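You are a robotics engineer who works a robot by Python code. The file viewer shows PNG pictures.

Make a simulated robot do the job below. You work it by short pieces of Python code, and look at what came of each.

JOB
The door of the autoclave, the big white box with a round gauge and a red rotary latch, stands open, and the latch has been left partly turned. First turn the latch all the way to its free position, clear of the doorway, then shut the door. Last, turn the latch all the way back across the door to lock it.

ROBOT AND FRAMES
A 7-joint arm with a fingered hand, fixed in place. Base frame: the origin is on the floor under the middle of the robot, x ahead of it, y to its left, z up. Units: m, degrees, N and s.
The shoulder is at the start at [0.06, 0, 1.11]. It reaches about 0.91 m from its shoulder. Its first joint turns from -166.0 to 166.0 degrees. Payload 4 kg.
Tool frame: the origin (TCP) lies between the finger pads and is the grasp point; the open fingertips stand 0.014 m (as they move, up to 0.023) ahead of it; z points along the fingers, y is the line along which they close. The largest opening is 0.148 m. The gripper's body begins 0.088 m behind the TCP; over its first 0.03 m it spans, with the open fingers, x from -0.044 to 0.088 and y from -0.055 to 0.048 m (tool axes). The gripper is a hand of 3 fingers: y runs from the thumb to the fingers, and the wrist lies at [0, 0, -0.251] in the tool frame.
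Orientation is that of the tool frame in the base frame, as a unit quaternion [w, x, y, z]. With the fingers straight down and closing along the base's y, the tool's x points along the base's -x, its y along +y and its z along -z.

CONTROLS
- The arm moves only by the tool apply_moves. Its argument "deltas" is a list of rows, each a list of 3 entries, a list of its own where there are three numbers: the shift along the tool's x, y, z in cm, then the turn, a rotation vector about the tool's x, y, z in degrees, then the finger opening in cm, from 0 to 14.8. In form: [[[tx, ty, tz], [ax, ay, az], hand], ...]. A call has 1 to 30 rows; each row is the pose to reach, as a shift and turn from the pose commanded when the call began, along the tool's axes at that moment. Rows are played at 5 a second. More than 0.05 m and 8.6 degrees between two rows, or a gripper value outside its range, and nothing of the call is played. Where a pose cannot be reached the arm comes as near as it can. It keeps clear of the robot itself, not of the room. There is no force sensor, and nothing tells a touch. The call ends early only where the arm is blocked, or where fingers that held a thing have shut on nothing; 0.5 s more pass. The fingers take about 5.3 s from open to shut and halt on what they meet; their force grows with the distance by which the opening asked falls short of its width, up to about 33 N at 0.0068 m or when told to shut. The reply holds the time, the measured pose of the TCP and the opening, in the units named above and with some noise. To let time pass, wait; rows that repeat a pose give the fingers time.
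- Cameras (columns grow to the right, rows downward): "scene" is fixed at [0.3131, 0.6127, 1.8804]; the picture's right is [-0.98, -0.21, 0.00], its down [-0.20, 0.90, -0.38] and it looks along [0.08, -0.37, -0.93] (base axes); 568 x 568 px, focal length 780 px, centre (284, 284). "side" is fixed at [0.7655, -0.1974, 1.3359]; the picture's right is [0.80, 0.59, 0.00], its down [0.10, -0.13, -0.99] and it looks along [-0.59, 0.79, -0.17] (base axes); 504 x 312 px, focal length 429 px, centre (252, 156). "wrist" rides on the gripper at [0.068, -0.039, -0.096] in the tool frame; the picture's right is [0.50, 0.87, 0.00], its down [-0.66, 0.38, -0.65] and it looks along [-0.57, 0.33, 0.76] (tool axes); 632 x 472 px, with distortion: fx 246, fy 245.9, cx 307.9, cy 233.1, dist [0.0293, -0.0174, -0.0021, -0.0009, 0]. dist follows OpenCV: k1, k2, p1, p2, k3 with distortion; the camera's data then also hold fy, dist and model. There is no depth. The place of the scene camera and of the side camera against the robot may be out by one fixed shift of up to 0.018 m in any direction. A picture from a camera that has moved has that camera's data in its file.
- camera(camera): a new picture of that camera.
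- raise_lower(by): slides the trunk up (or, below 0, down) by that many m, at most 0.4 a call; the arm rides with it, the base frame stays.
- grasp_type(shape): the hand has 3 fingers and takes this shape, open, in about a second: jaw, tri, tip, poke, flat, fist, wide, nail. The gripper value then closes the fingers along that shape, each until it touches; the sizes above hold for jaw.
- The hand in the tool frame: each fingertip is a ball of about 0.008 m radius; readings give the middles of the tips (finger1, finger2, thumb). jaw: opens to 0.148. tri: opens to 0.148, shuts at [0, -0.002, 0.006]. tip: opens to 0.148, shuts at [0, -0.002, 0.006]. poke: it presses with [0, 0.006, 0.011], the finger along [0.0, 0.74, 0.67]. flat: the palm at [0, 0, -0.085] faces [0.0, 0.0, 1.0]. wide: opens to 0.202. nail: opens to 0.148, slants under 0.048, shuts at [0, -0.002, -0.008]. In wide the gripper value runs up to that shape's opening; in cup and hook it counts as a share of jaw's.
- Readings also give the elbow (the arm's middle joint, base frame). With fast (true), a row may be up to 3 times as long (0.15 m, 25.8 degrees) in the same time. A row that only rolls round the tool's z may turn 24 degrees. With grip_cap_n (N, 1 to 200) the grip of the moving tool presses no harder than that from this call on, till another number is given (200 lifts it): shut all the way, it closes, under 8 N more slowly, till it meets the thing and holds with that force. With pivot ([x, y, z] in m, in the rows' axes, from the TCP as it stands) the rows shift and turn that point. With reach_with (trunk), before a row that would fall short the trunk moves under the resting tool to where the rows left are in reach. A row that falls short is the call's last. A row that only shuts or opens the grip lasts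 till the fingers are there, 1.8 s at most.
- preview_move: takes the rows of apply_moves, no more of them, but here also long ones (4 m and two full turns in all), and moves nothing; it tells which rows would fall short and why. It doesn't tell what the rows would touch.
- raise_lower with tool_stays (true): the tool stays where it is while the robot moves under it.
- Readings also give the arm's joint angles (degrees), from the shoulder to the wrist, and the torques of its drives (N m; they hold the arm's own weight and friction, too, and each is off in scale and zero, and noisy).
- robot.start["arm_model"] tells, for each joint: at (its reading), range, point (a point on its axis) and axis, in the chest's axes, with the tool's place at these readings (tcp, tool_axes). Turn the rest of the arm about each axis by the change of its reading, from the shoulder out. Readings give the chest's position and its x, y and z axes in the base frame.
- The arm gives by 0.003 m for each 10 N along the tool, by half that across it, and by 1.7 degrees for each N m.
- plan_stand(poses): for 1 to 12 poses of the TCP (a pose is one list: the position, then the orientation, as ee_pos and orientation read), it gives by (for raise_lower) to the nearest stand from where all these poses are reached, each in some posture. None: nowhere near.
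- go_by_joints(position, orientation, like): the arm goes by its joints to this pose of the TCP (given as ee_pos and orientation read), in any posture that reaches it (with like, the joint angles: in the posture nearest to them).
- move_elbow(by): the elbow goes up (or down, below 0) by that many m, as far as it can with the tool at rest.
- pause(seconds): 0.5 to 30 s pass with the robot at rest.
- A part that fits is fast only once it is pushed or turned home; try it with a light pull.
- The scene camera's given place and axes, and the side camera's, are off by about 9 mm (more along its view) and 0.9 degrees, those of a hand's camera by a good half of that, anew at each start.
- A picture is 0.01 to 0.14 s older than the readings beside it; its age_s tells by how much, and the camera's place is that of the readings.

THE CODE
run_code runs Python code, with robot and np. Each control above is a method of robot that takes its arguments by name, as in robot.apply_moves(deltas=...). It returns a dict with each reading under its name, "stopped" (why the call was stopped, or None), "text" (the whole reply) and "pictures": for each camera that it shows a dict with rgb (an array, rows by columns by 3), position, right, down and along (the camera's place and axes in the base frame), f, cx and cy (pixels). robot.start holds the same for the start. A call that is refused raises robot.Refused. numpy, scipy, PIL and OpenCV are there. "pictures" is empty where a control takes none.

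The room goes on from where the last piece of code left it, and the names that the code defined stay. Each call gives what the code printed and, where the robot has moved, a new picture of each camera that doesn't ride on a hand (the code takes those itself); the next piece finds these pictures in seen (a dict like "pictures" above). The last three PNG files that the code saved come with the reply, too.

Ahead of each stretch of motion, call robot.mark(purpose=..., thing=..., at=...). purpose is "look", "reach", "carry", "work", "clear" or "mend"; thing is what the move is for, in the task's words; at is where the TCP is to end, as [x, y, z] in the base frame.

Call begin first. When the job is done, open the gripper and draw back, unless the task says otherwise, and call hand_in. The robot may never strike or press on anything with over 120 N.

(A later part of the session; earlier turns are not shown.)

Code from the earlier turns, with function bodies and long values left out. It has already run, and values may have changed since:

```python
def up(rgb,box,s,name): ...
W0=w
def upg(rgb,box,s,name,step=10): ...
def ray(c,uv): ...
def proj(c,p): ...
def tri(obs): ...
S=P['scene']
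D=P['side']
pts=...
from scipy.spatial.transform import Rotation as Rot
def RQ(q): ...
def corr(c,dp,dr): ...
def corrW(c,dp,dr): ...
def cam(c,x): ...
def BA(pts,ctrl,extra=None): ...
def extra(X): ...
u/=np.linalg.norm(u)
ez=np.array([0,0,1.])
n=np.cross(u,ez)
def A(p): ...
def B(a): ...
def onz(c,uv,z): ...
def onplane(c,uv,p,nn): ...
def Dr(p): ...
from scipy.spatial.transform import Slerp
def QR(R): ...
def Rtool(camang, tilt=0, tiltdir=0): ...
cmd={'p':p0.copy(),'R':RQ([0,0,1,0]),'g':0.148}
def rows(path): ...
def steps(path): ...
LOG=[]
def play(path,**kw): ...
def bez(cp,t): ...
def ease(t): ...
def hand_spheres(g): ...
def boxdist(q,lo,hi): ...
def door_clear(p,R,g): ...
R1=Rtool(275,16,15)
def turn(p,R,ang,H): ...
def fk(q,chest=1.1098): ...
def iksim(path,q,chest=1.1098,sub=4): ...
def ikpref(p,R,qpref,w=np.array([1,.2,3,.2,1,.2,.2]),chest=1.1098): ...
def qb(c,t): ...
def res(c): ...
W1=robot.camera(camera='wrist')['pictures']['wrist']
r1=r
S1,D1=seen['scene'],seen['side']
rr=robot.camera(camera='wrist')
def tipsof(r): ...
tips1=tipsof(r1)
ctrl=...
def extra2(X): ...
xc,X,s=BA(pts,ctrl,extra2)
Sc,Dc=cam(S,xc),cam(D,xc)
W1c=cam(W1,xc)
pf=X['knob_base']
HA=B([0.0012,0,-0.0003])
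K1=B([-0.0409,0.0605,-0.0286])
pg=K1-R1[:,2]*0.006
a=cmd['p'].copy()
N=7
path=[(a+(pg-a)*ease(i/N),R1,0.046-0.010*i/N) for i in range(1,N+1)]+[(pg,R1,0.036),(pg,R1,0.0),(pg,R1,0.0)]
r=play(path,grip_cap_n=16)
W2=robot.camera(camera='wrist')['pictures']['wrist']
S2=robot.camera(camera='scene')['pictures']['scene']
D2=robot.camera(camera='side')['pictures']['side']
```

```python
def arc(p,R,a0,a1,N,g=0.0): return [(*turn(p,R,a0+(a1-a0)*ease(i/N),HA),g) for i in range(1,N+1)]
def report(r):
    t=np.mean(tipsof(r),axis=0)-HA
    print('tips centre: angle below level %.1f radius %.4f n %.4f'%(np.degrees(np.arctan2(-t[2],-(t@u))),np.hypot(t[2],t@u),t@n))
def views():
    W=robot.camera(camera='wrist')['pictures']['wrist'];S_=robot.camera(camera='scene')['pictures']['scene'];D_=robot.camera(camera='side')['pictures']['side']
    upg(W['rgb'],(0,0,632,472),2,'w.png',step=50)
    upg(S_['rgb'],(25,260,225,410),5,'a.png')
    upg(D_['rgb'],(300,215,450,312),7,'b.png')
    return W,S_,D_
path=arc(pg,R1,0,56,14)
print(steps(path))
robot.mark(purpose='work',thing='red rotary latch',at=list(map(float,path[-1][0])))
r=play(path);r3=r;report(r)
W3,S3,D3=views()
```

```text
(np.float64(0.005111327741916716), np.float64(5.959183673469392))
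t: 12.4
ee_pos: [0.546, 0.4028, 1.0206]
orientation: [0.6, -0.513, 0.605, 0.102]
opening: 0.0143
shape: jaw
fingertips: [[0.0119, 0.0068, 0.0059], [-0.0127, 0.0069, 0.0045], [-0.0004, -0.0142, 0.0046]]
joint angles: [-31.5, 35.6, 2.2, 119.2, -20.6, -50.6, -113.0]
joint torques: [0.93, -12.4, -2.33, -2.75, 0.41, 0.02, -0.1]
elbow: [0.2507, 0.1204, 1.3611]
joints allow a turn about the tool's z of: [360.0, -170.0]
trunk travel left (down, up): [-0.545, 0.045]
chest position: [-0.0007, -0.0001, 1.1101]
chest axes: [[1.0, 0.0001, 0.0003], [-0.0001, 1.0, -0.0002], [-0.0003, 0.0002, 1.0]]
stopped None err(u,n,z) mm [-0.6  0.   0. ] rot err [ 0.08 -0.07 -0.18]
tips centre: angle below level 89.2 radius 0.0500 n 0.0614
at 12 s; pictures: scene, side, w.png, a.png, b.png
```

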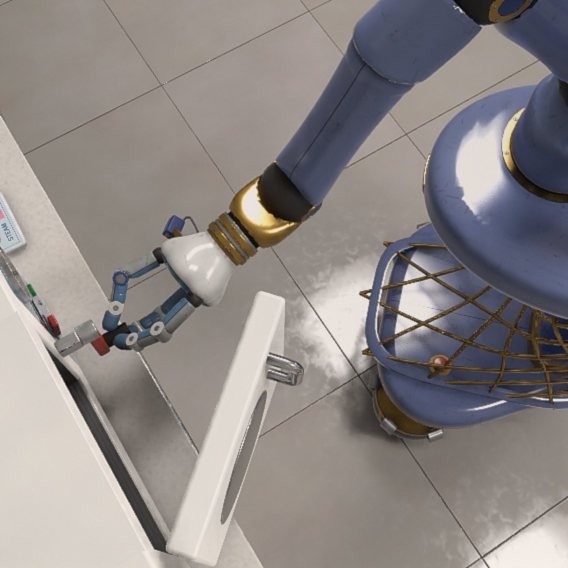

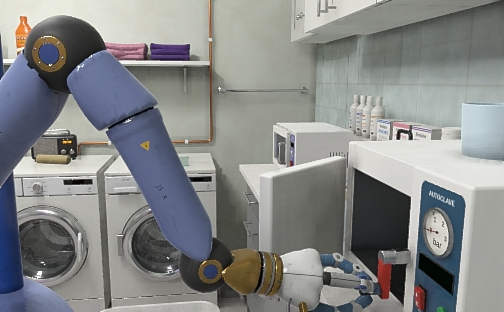

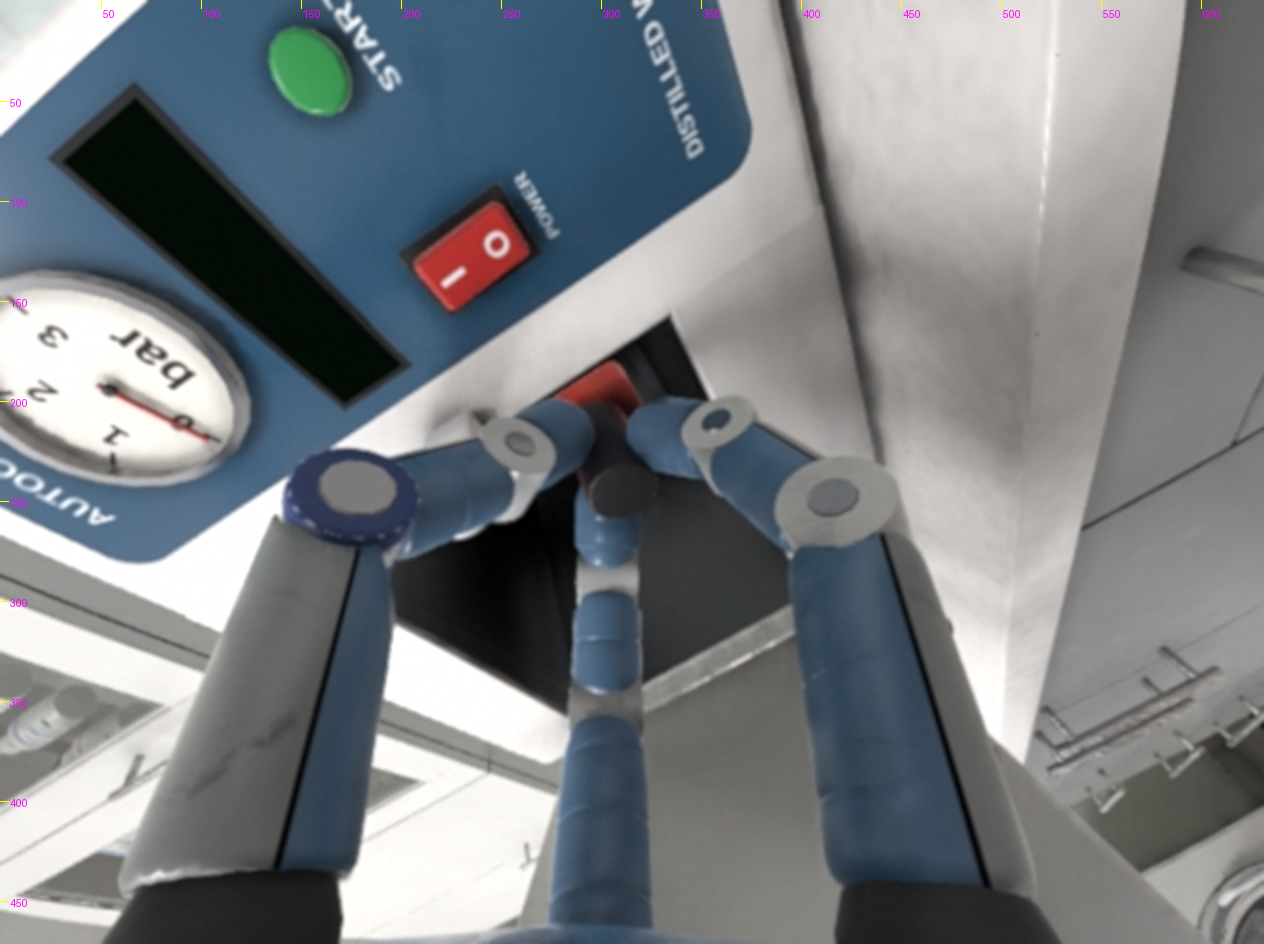

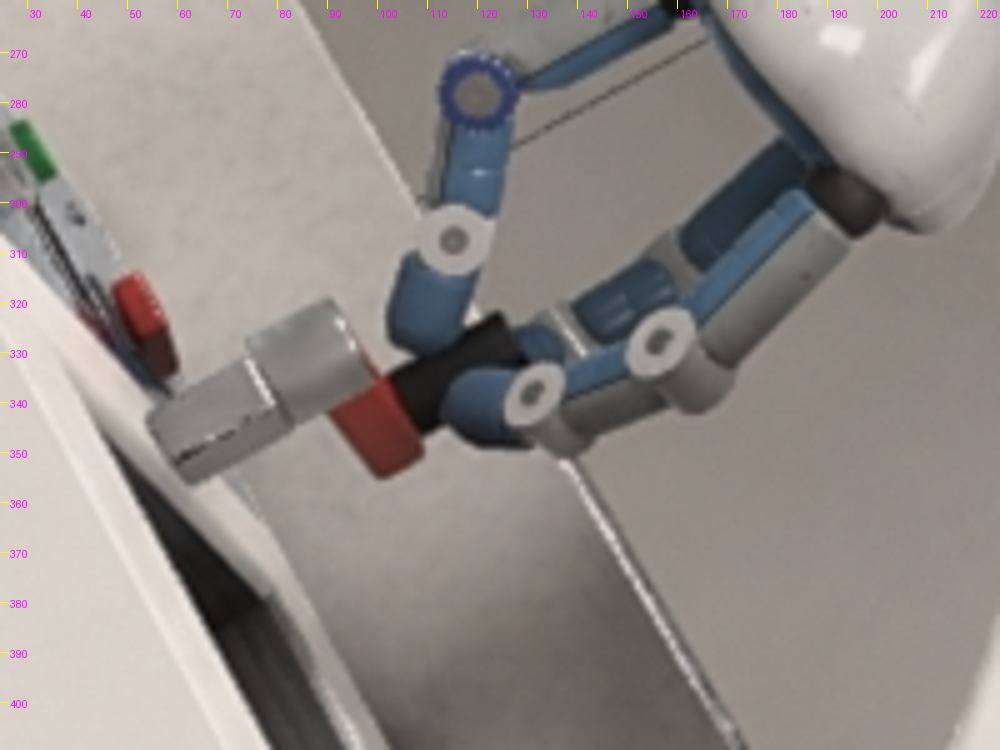

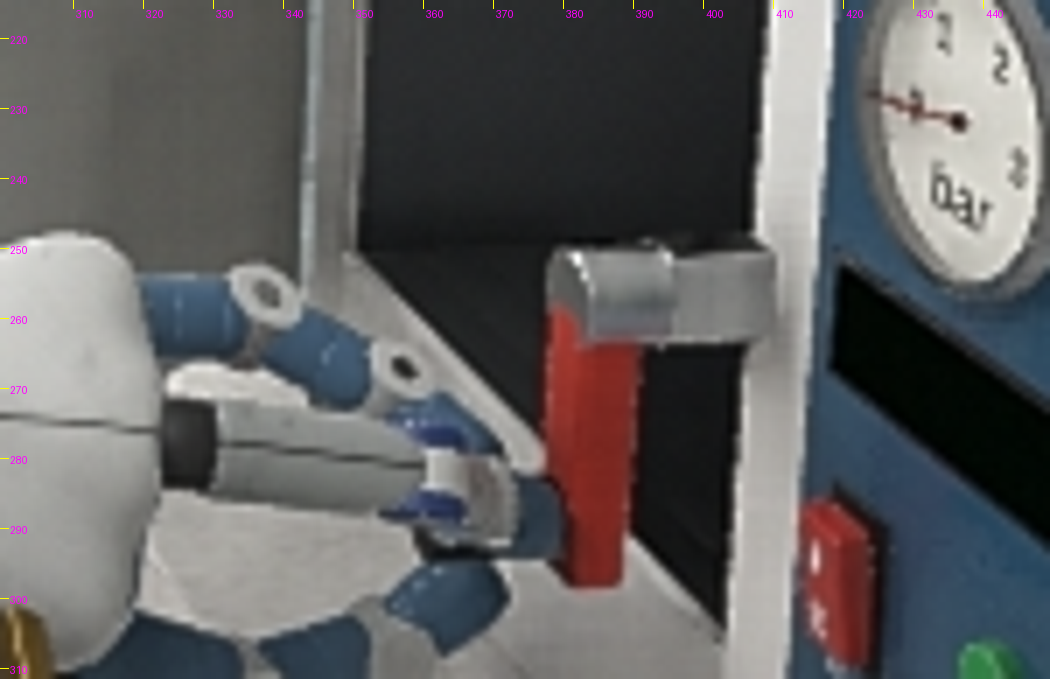

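```python
path=arc(pg,R1,56,60,3)
robot.mark(purpose='work',thing='red rotary latch',at=list(map(float,path[-1][0])))
r=play(path);r4=r;report(r)
W4,S4,D4=views()
def redc(img,box):
    a=img[box[1]:box[3],box[0]:box[2]].astype(float); m=np.clip((a[...,0]-a[...,1]-20)/30,0,1)
    yy,xx=np.mgrid[box[1]:box[3],box[0]:box[2]]; return m.sum(),(m*xx).sum()/m.sum(),(m*yy).sum()/m.sum()
for s_ in(S3,S4): print(redc(s_['rgb'],(80,320,125,365)))
for s_ in(D3,D4): print(redc(s_['rgb'],(372,285,400,305)))
for s_ in(W2,W3,W4): print(redc(s_['rgb'],(270,170,335,200)))
```

```text
t: 13.2
ee_pos: [0.5474, 0.4017, 1.0209]
orientation: [0.601, -0.531, 0.592, 0.079]
opening: 0.0143
shape: jaw
fingertips: [[0.0119, 0.0068, 0.0059], [-0.0127, 0.0069, 0.0045], [-0.0004, -0.0142, 0.0046]]
joint angles: [-32.7, 35.3, 0.9, 119.3, -19.7, -50.3, -116.4]
joint torques: [0.7, -11.85, -2.41, -2.69, 0.48, -0.15, -0.12]
elbow: [0.2503, 0.1241, 1.364]
joints allow a turn about the tool's z of: [360.0, -160.0]
trunk travel left (down, up): [-0.545, 0.045]
chest position: [-0.0006, -0.0001, 1.1101]
chest axes: [[1.0, 0.0, 0.0003], [0.0, 1.0, -0.0002], [-0.0003, 0.0002, 1.0]]
stopped None err(u,n,z) mm [-2.3 -0.2  0.2] rot err [-0.35 -0.33  0.06]
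tips centre: angle below level 91.3 radius 0.0498 n 0.0612
(np.float64(194.5666666666667), np.float64(100.24207640911423), np.float64(344.2862771971904))
(np.float64(177.23333333333335), np.float64(99.97235283054354), np.float64(343.3242429941696))
(np.float64(118.4), np.float64(384.884009009009), np.float64(291.0999436936937))
(np.float64(116.0), np.float64(385.7890804597701), np.float64(291.2020114942529))
(np.float64(454.5333333333333), np.float64(299.63171017893814), np.float64(191.06248166617777))
(np.float64(468.3666666666667), np.float64(299.2922923635329), np.float64(191.90420610632694))
(np.float64(429.73333333333335), np.float64(299.2168786844555), np.float64(192.1196866273658))
at 13 s; pictures: scene, side, w.png, a.png, b.png
```

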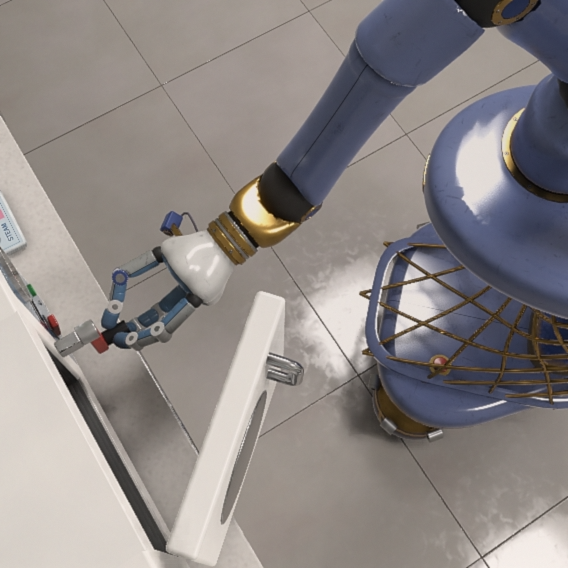

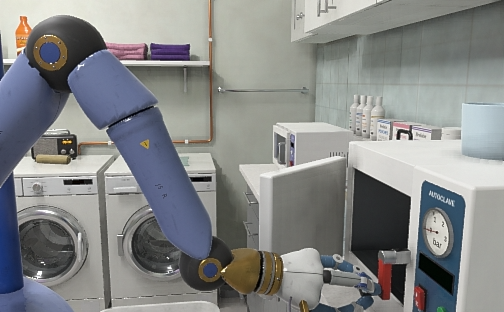

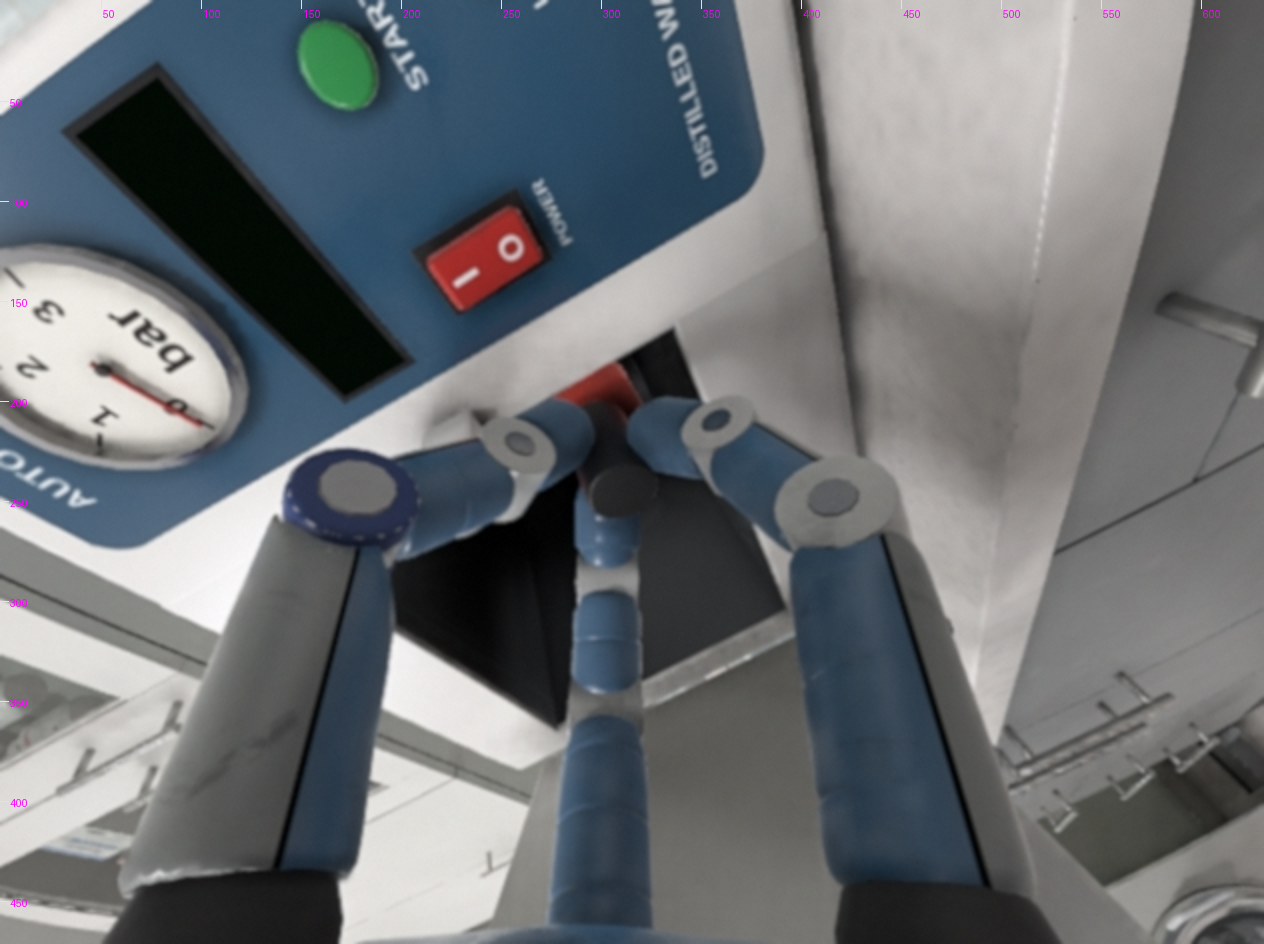

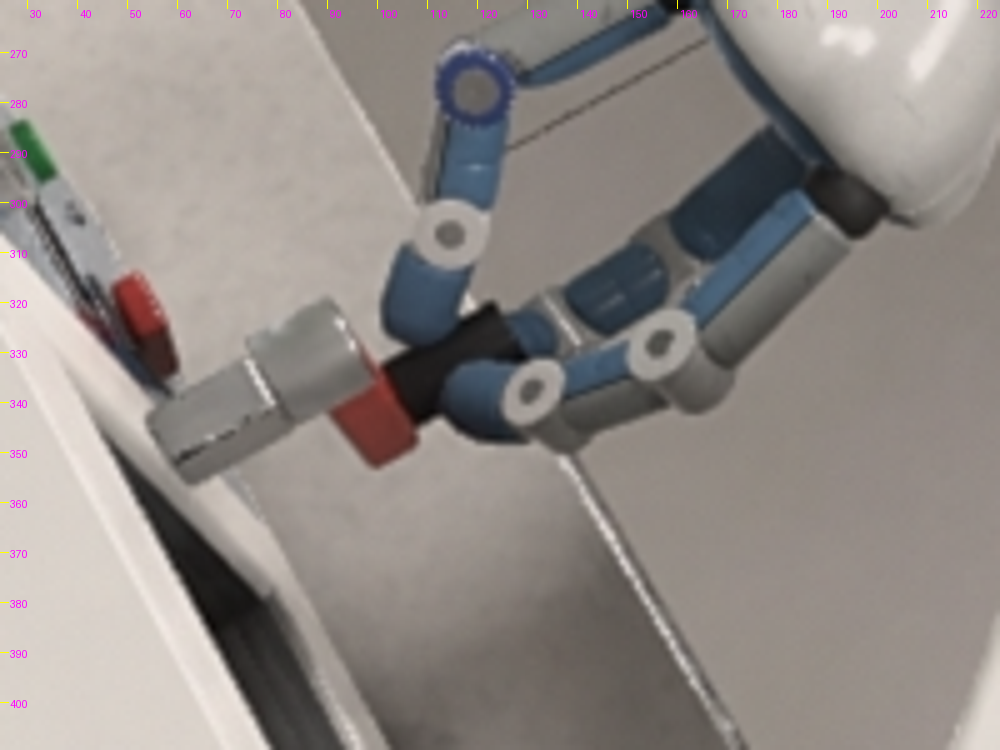

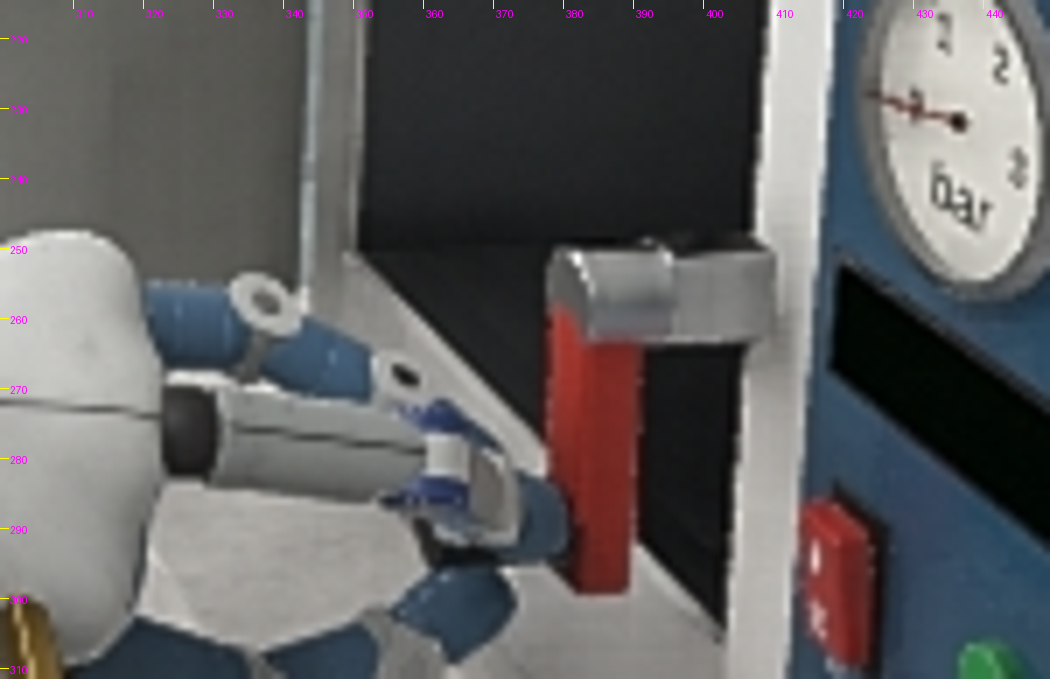

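```python
path=arc(pg,R1,60,65,3)
robot.mark(purpose='work',thing='red rotary latch',at=list(map(float,path[-1][0])))
r=play(path);r5=r;report(r)
W5,S5,D5=views()
for s_ in(S3,S4,S5): print(redc(s_['rgb'],(80,320,125,365)))
for s_ in(D3,D4,D5): print(redc(s_['rgb'],(372,285,400,305)))
for s_ in(W2,W3,W4,W5): print(redc(s_['rgb'],(270,170,335,200)))
```

```text
t: 14.2
ee_pos: [0.5529, 0.3994, 1.0221]
orientation: [0.604, -0.552, 0.574, 0.039]
opening: 0.0141
shape: jaw
fingertips: [[0.0119, 0.0068, 0.0059], [-0.0127, 0.0069, 0.0045], [-0.0004, -0.0142, 0.0046]]
joint angles: [-34.8, 35.0, -1.1, 119.5, -17.5, -50.1, -121.7]
joint torques: [0.95, -12.06, -2.58, -2.12, 0.53, 0.12, -0.13]
elbow: [0.2437, 0.1273, 1.3655]
joints allow a turn about the tool's z of: [360.0, -160.0]
trunk travel left (down, up): [-0.545, 0.045]
chest position: [-0.0006, 0.0001, 1.1101]
chest axes: [[1.0, 0.0001, 0.0003], [-0.0001, 1.0, -0.0003], [-0.0003, 0.0003, 1.0]]
stopped None err(u,n,z) mm [-1.  -2.5  0.8] rot err [ 0.09 -0.22 -0.44]
tips centre: angle below level 97.9 radius 0.0490 n 0.0589
(np.float64(194.5666666666667), np.float64(100.24207640911423), np.float64(344.2862771971904))
(np.float64(177.23333333333335), np.float64(99.97235283054354), np.float64(343.3242429941696))
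(np.float64(120.16666666666669), np.float64(99.20804438280165), np.float64(340.7986130374479))
(np.float64(118.4), np.float64(384.884009009009), np.float64(291.0999436936937))
(np.float64(116.0), np.float64(385.7890804597701), np.float64(291.2020114942529))
(np.float64(145.7), np.float64(387.04987417067036), np.float64(292.1214824982842))
(np.float64(454.5333333333333), np.float64(299.63171017893814), np.float64(191.06248166617777))
(np.float64(468.3666666666667), np.float64(299.2922923635329), np.float64(191.90420610632694))
(np.float64(429.73333333333335), np.float64(299.2168786844555), np.float64(192.1196866273658))
(np.float64(431.1333333333333), np.float64(299.4186639863924), np.float64(192.20395855883717))
at 14 s; pictures: scene, side, w.png, a.png, b.png
```

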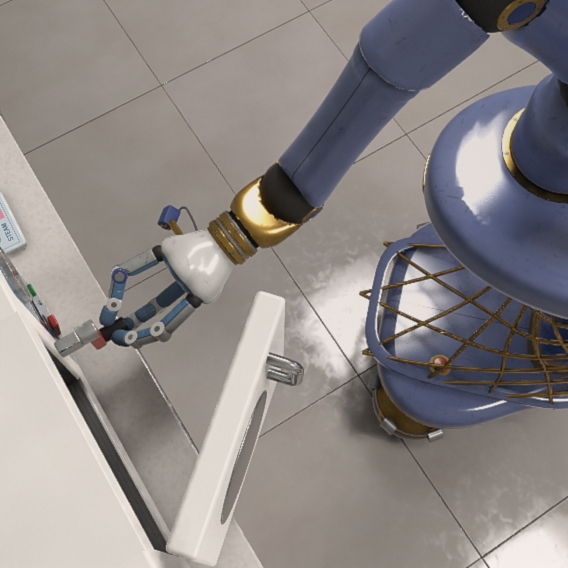

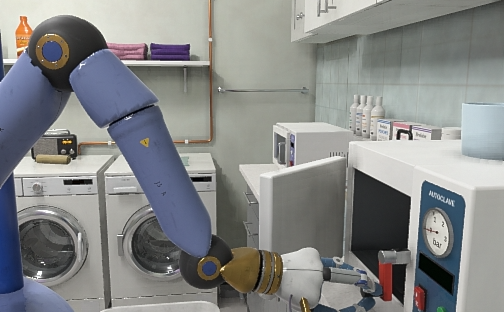

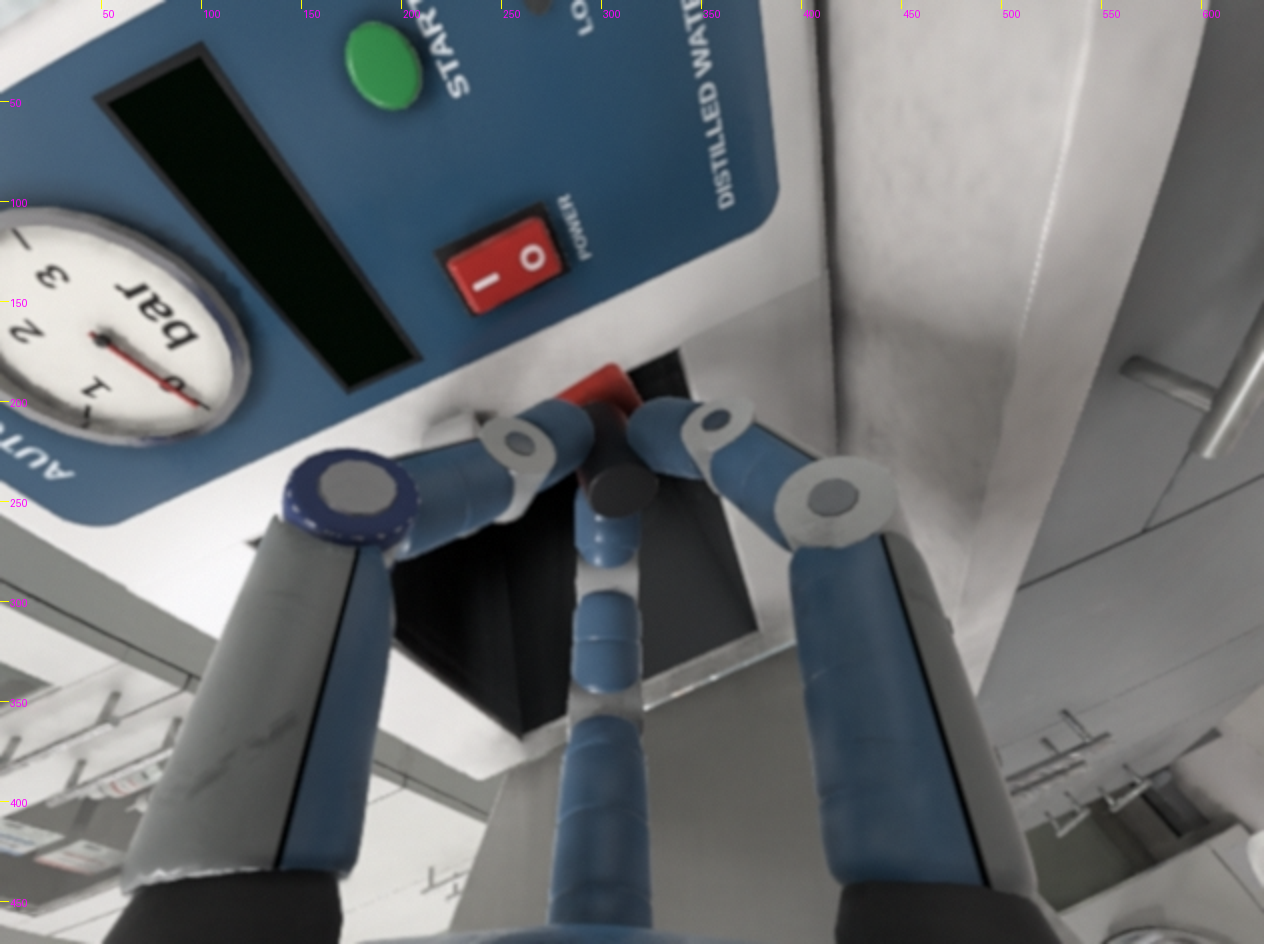

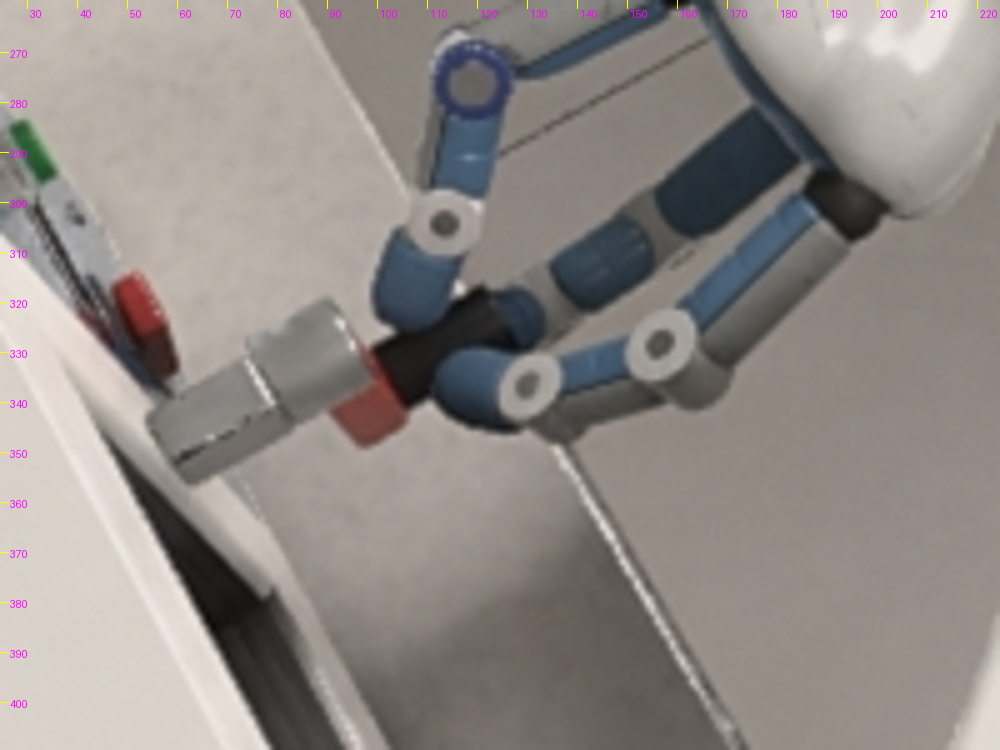

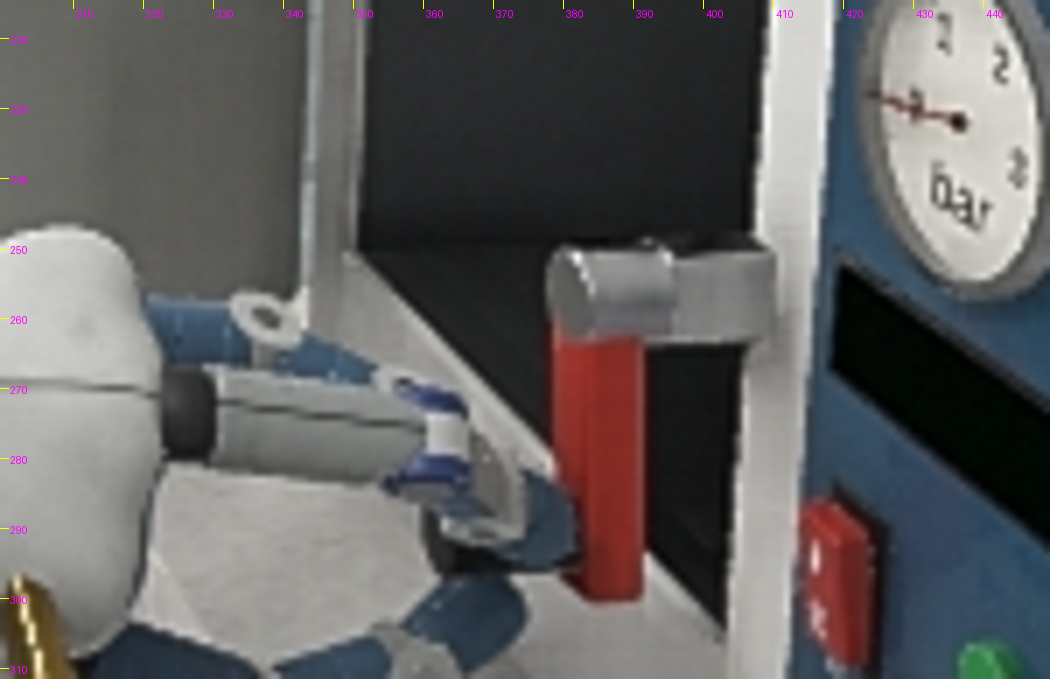

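```python
def tangforce(r,rb,sign=1):
    q=np.radians(r['joint angles']);p,R,J,_=fk(q,r['chest position'][2])
    t=np.cross(n,np.mean(tipsof(r),axis=0)-HA);t*=sign/np.linalg.norm(t)
    pat=J[:3].T@t; dt=np.array(r['joint torques'])-np.array(rb['joint torques'])
    wgt=np.array([1,.7,1,1,3,3,3.])**2
    return (pat*wgt)@dt/((pat*wgt)@pat)
def playq(path,**kw):
    r=robot.apply_moves(deltas=rows(path),**kw)
    cmd['p'],cmd['R'],cmd['g']=path[-1];LOG.append((dict(cmd),r));return r
def tipang(r):
    t=np.mean(tipsof(r),axis=0)-HA; return (np.degrees(np.arctan2(-t[2],-(t@u)))+90)%360-90
print(tangforce(r4,r3),tangforce(r5,r4))
ang=65;prev=r5;prev2=r4
while ang<150:
    path=[(*turn(pg,R1,ang+d,HA),0.0) for d in(3,6)];ang+=6
    robot.mark(purpose='work',thing='red rotary latch',at=list(map(float,path[-1][0])))
    r=playq(path)
    F=tangforce(r,prev);F2=tangforce(r,prev2);lag=33.6+ang-tipang(r)
    print(ang,round(tipang(r),1),'lag',round(lag,1),'F',round(F,1),round(F2,1),r['joint torques'],r['opening'],r['fingertips'],r['stopped'])
    if F>3 or F2>4 or lag>3.5 or r['stopped'] or abs(r['opening']-0.0143)>0.0015: break
    prev2=prev;prev=r
r6=r;print(r['text'])
W6,S6,D6=views()
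for s_ in(W5,W6): print(redc(s_['rgb'],(270,170,335,200)))
```

```text
-0.04439439062071514 0.28425724251162804
71 103.2 lag 1.4 F 0.1 0.3 [1.1, -10.96, -2.98, -1.55, 0.52, 0.26, -0.1] 0.014 [[0.0119, 0.0068, 0.0059], [-0.0127, 0.0069, 0.0045], [-0.0004, -0.0142, 0.0046]] None
77 107.7 lag 2.9 F 1.5 1.6 [2.57, -13.02, -3.21, -3.33, 0.48, -0.22, -0.02] 0.014 [[0.0119, 0.0068, 0.0059], [-0.0127, 0.0069, 0.0045], [-0.0004, -0.0142, 0.0046]] None
83 107.3 lag 9.3 F 4.8 6.3 [4.89, -14.31, -6.16, -3.81, 1.45, -0.65, -0.09] 0.014 [[0.0105, 0.0095, 0.0066], [-0.0127, 0.0069, 0.0045], [0.0, -0.0127, 0.0048]] None
t: 16.6
ee_pos: [0.5573, 0.3917, 1.025]
orientation: [-0.595, 0.617, -0.507, 0.086]
opening: 0.014
shape: jaw
fingertips: [[0.0105, 0.0095, 0.0066], [-0.0127, 0.0069, 0.0045], [0.0, -0.0127, 0.0048]]
joint angles: [-41.9, 34.3, -7.8, 119.8, -10.7, -48.9, -139.3]
joint torques: [4.89, -14.31, -6.16, -3.81, 1.45, -0.65, -0.09]
elbow: [0.2279, 0.1424, 1.3702]
joints allow a turn about the tool's z of: [360.0, -140.0]
trunk travel left (down, up): [-0.545, 0.045]
chest position: [-0.0008, 0.0015, 1.1104]
chest axes: [[1.0, 0.0006, 0.0005], [-0.0006, 1.0, -0.0009], [-0.0005, 0.0009, 1.0]]
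(np.float64(431.1333333333333), np.float64(299.4186639863924), np.float64(192.20395855883717))
(np.float64(427.4333333333333), np.float64(300.22639008032445), np.float64(193.18747562972789))
at 17 s; pictures: scene, side, w.png, a.png, b.png
```

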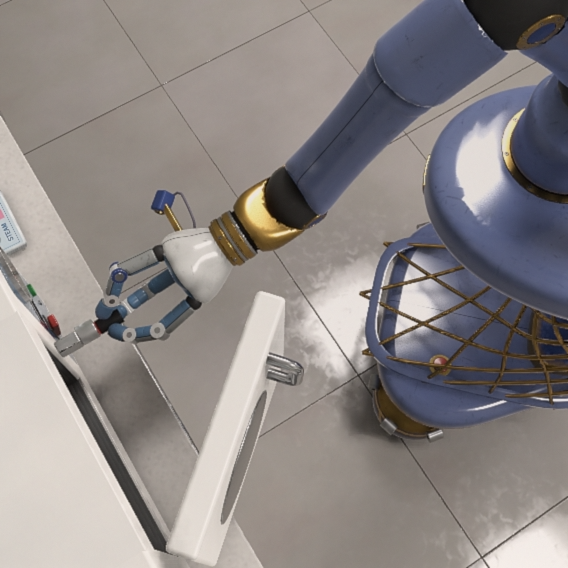

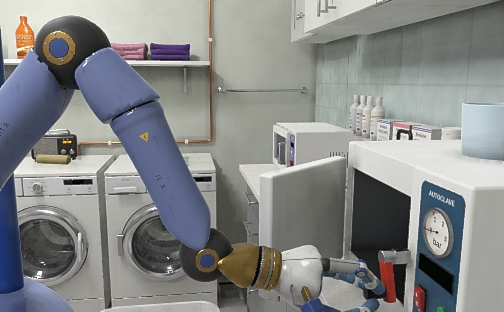

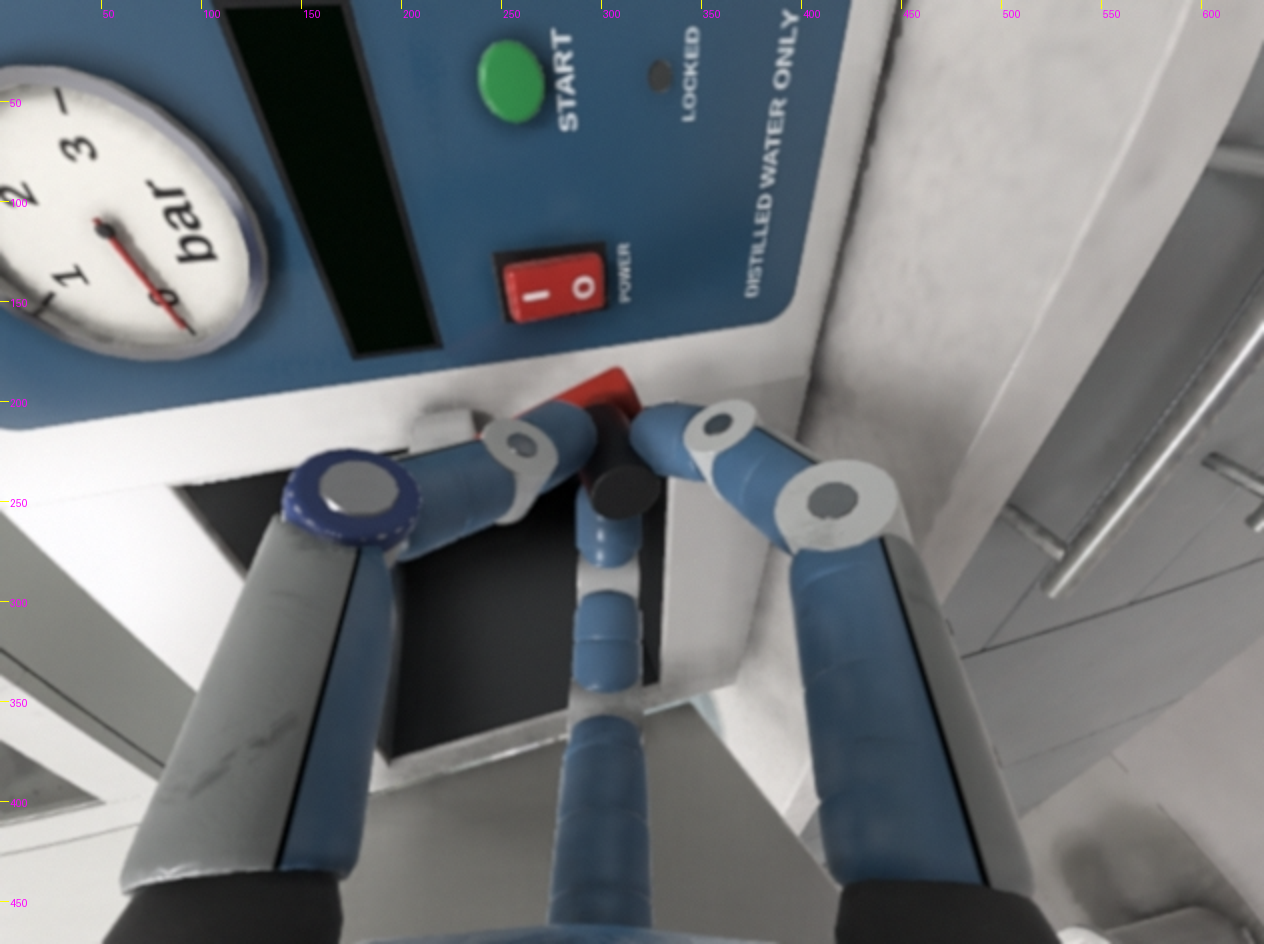

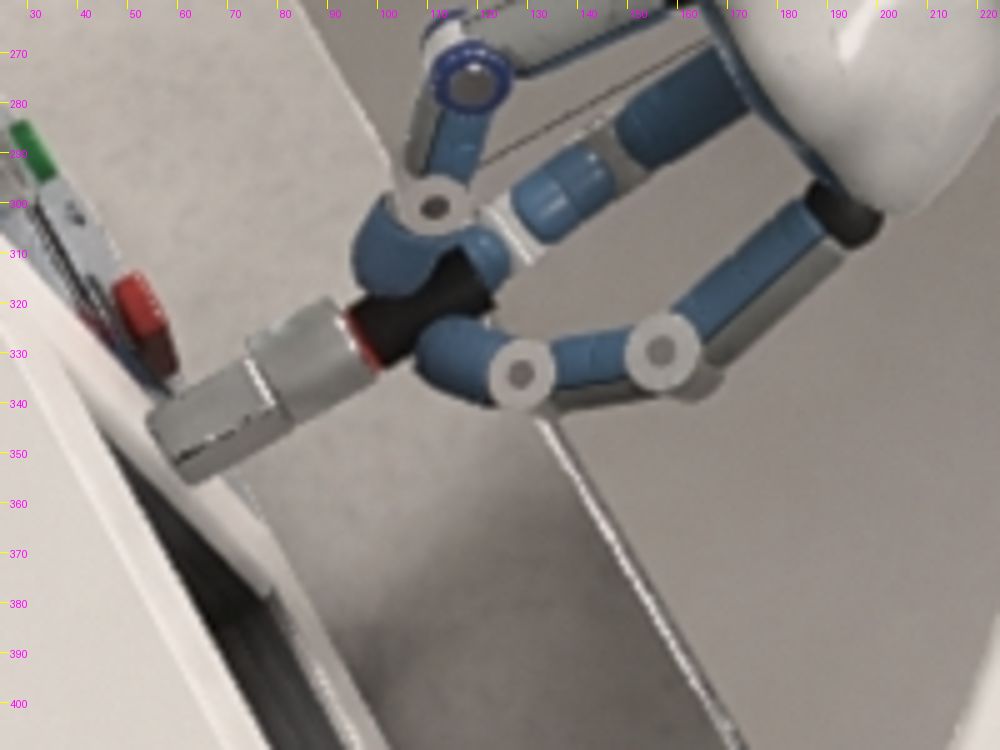

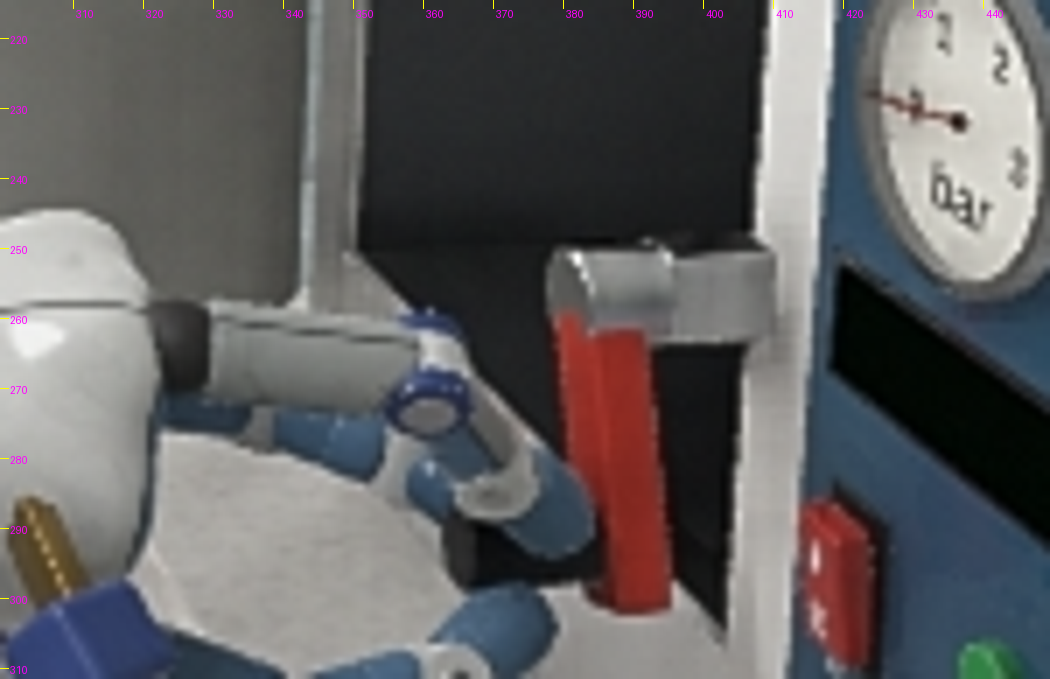

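```python
def hand_spheres(g):
    r=g/2+0.008; sp=[]
    for a in(30,150,270):
        d=np.array([np.cos(np.radians(a)),np.sin(np.radians(a)),0])
        for rr,z,s in[(r,0.006,0.009),(r+0.012,-0.005,0.011),(0.052,-0.035,0.013),(0.043,-0.06,0.011)]:
            sp.append((d*rr+[0,0,z],s))
    for z in(-0.11,-0.14,-0.17,-0.2,-0.25): sp.append((np.array([0,0,z]),0.048))
    sp.append((np.array([0.072,-0.041,-0.105]),0.025))
    return sp
Kend,e=tri([(Sc,(120,315))  ,(Dc,(365,293)),(cam(W6,xc),(315.5,245.5))]);print('knob end',A(Kend),e)
fo=X['door_top_free_out'].copy();ho=X['door_top_hinge_out'].copy()
dd=fo-ho;dd[2]=0;L=np.linalg.norm(dd);dd/=L;dn=np.cross(dd,ez)
th0=np.degrees(np.arctan2(dd@n,dd@u));print('door open',th0)
PV=B([-0.262,0.014,0])
def doorframe(th):
    Q=Rot.from_rotvec(ez*np.radians(th0-th)).as_matrix()
    o=PV+Q@(fo-PV);o[2]=0
    return o,Q@dd,Q@dn
def clear(p,R,g,th):
    o,a,b=doorframe(th);c1=c2=c3=1
    for c,s in hand_spheres(g):
        w_=p+R@c;q=np.array([(w_-o)@a,(w_-o)@b,w_[2]])
        c1=min(c1,boxdist(q,np.array([-L,-0.026,0.96]),np.array([0,0,1.18]))-s)
        c2=min(c2,boxdist(q,np.array([-0.066,0,1.092]),np.array([-0.05,0.04,1.168]))-s)
        c3=min(c3,boxdist(A(w_),np.array([-0.01,0,-0.062]),np.array([0.028,0.045,0.01]))-s,boxdist(A(w_),A(Kend)-[0.008,0.03,0.008],A(Kend)+[0.008,0,0.008])-s)
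    return np.round([c1,c2,c3],3)
def Rpush(th): return Rot.from_rotvec(ez*np.radians(-0.45*th)).as_matrix()@Rtool(352,16,90)
thumb=np.array([0,-0.028,0.0065])
def pushpose(th,off=0):
    o,a,b=doorframe(th);R=Rpush(th)
    return o-0.05*a+(0.008+off)*b+ez*1.035-R@thumb,R
Rc=cmd['R'].copy();pc=cmd['p'].copy()
pcen=Kend-n*0.013-Rc[:,2]*0.006
print(A(pc),A(pcen))
pout=pcen+n*0.05
path1=[(pc+(pcen-pc)*i/4,Rc,0.04) for i in range(1,5)]+[(pcen+(pout-pcen)*ease(i/5),Rc,0.04) for i in range(1,6)]
pp,Rp=pushpose(th0,0.014)
cp2=[pout,pout+n*0.14+ez*0.02,pp+np.array([-0.055,-0.11,0.02]),pp]
sl=Slerp([0,1],Rot.from_matrix([Rc,Rp]))
N=18
def Rway(t): return Rot.from_rotvec(np.cross(n,ez)*np.radians(12)*np.sin(np.pi*t)).as_matrix()@sl(t).as_matrix()
path2=[(bez(cp2,ease(i/N)),sl(ease(i/N)).as_matrix(),0.04) for i in range(1,N+1)]
path3=[(*pushpose(th),0.04) for th in np.linspace(th0,0,8)]
qn=np.radians(r6['joint angles'])
allp=path1+path2+path3;ths=[th0]*(len(path1)+len(path2))+list(np.linspace(th0,0,8))
for (p,R,g),(q,e,err),th in zip(allp,iksim(allp,qn),ths): print(p,clear(p,R,g,th),np.round(np.degrees(q)),round(err,4))
print(robot.preview_move(deltas=rows(path1[-1:]+path2+path3))['text'])
```

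```text
knob end [ 0.0169  0.073  -0.0476] [array([ 0.2, -0.2]), array([ 0.2, -0.4]), array([ 1.1, -0.1])]
door open 49.845637702362914
[ 0.0239  0.0663 -0.0439] [ 0.0167  0.0658 -0.0459]
[0.5609 0.3879 1.0256] [0.06  0.117 0.004] [ -42.   34.   -8.  120.  -11.  -49. -139.] 0.0
[0.5597 0.3893 1.0251] [0.059 0.115 0.003] [ -42.   34.   -8.  120.  -10.  -49. -139.] 0.0
[0.5586 0.3906 1.0246] [0.057 0.114 0.002] [ -42.   34.   -8.  120.  -10.  -49. -139.] 0.0
[0.5574 0.392  1.0241] [0.055 0.112 0.001] [ -42.   34.   -8.  120.  -10.  -49. -140.] 0.0
[0.5537 0.3884 1.0241] [0.055 0.113 0.006] [ -42.   34.   -8.  121.  -10.  -50. -140.] 0.0
[0.5448 0.3796 1.0241] [0.056 0.113 0.007] [ -42.   33.   -8.  124.  -10.  -51. -140.] 0.0
[0.5343 0.3692 1.0241] [0.056 0.116 0.012] [ -42.   32.   -8.  127.  -10.  -53. -140.] 0.0001
[0.5255 0.3605 1.0241] [0.058 0.112 0.022] [ -42.   31.   -8.  129.  -10.  -54. -140.] 0.0
[0.5218 0.3569 1.0241] [0.056 0.111 0.026] [ -42.   30.   -8.  130.  -10.  -55. -141.] 0.0
[0.5191 0.3543 1.0247] [0.055 0.11  0.03 ] [ -42.   30.   -8.  131.  -10.  -55. -141.] 0.0
[0.5114 0.3474 1.0261] [0.051 0.107 0.04 ] [ -42.   29.   -8.  133.   -9.  -56. -141.] 0.0
[0.499  0.3378 1.0281] [0.042 0.103 0.055] [ -43.   27.   -9.  136.   -8.  -58. -142.] 0.0
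[0.4822 0.3276 1.0304] [0.034 0.1   0.074] [ -44.   25.   -8.  140.   -5.  -59. -143.] 0.0
[0.4619 0.3188 1.0325] [0.029 0.096 0.095] [ -46.   23.   -8.  144.   -1.  -61. -144.] 0.0
[0.4388 0.3129 1.0342] [0.031 0.094 0.116] [ -48.   21.   -7.  147.    5.  -63. -145.] 0.0266
[0.4143 0.3112 1.0353] [0.026 0.093 0.136] [ -52.   19.   -5.  147.   12.  -65. -147.] 0.0953
[0.3898 0.3143 1.0355] [0.024 0.089 0.155] [ -56.   17.   -2.  147.   21.  -66. -148.] 0.1405
[0.367  0.3221 1.0348] [0.023 0.084 0.171] [ -61.   17.    1.  147.   31.  -68. -150.] 0.1492
[0.3475 0.3343 1.0334] [0.022 0.075 0.185] [ -65.   19.    5.  147.   41.  -69. -152.] 0.1194
[0.3323 0.3498 1.0312] [0.03  0.067 0.195] [ -68.   21.    7.  147.   49.  -70. -153.] 0.0611
[0.3222 0.3675 1.0285] [0.023 0.061 0.201] [ -71.   23.    9.  146.   55.  -70. -155.] 0.0001
[0.3172 0.386  1.0255] [0.02  0.059 0.204] [ -73.   25.   10.  142.   59.  -71. -157.] 0.0
[0.3166 0.4039 1.0225] [0.021 0.051 0.204] [ -73.   27.   10.  138.   62.  -71. -159.] 0.0001
[0.3193 0.4198 1.0198] [0.02  0.042 0.202] [ -74.   29.   10.  134.   64.  -70. -161.] 0.0
[0.3233 0.4324 1.0176] [0.017 0.036 0.199] [ -74.   31.   10.  131.   65.  -70. -162.] 0.0001
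[0.3268 0.4407 1.0161] [0.015 0.029 0.197] [ -74.   32.   10.  129.   66.  -70. -163.] 0.0
[0.3282 0.4436 1.0155] [0.013 0.027 0.196] [ -74.   33.   10.  128.   66.  -70. -164.] 0.0
[0.3422 0.4424 1.0155] [-0.001  0.027  0.182] [ -72.   33.    9.  128.   64.  -68. -163.] 0.0
[0.3661 0.4381 1.0155] [-0.001  0.026  0.157] [ -69.   32.    7.  130.   55.  -65. -161.] 0.0
[0.3903 0.4369 1.0155] [-0.001  0.024  0.133] [ -65.   31.    5.  130.   46.  -62. -158.] 0.0
[0.4144 0.4387 1.0155] [-0.001  0.023  0.109] [ -61.   31.    4.  130.   37.  -59. -156.] 0.0
[0.438  0.4435 1.0155] [-0.001  0.022  0.087] [ -57.   32.    2.  128.   29.  -57. -153.] 0.0
[0.4608 0.4513 1.0155] [-0.001  0.02   0.064] [ -54.   33.    2.  125.   20.  -54. -151.] 0.0
[0.4823 0.4618 1.0155] [-0.001  0.019  0.045] [ -50.   35.    1.  121.   13.  -51. -148.] 0.0
[0.5023 0.4749 1.0155] [-0.001  0.018  0.033] [ -47.   37.    2.  117.    5.  -48. -146.] 0.0
would fall short: row 7, 8, 9, 10, 11, 12, 13, 14 (row 7: joint 4 at its end (1 is at the shoulder); short by 0.01 m and 1.0 degrees; another posture of the arm reaches the last pose; with reach_with the robot looks for a place from which the rows are in reach)
fingertips at the last pose, as now bent (base frame): [[0.506, 0.474, 1.001], [0.496, 0.489, 1.017], [0.513, 0.475, 1.024]]
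at 17 s; pictures: scene, side
```

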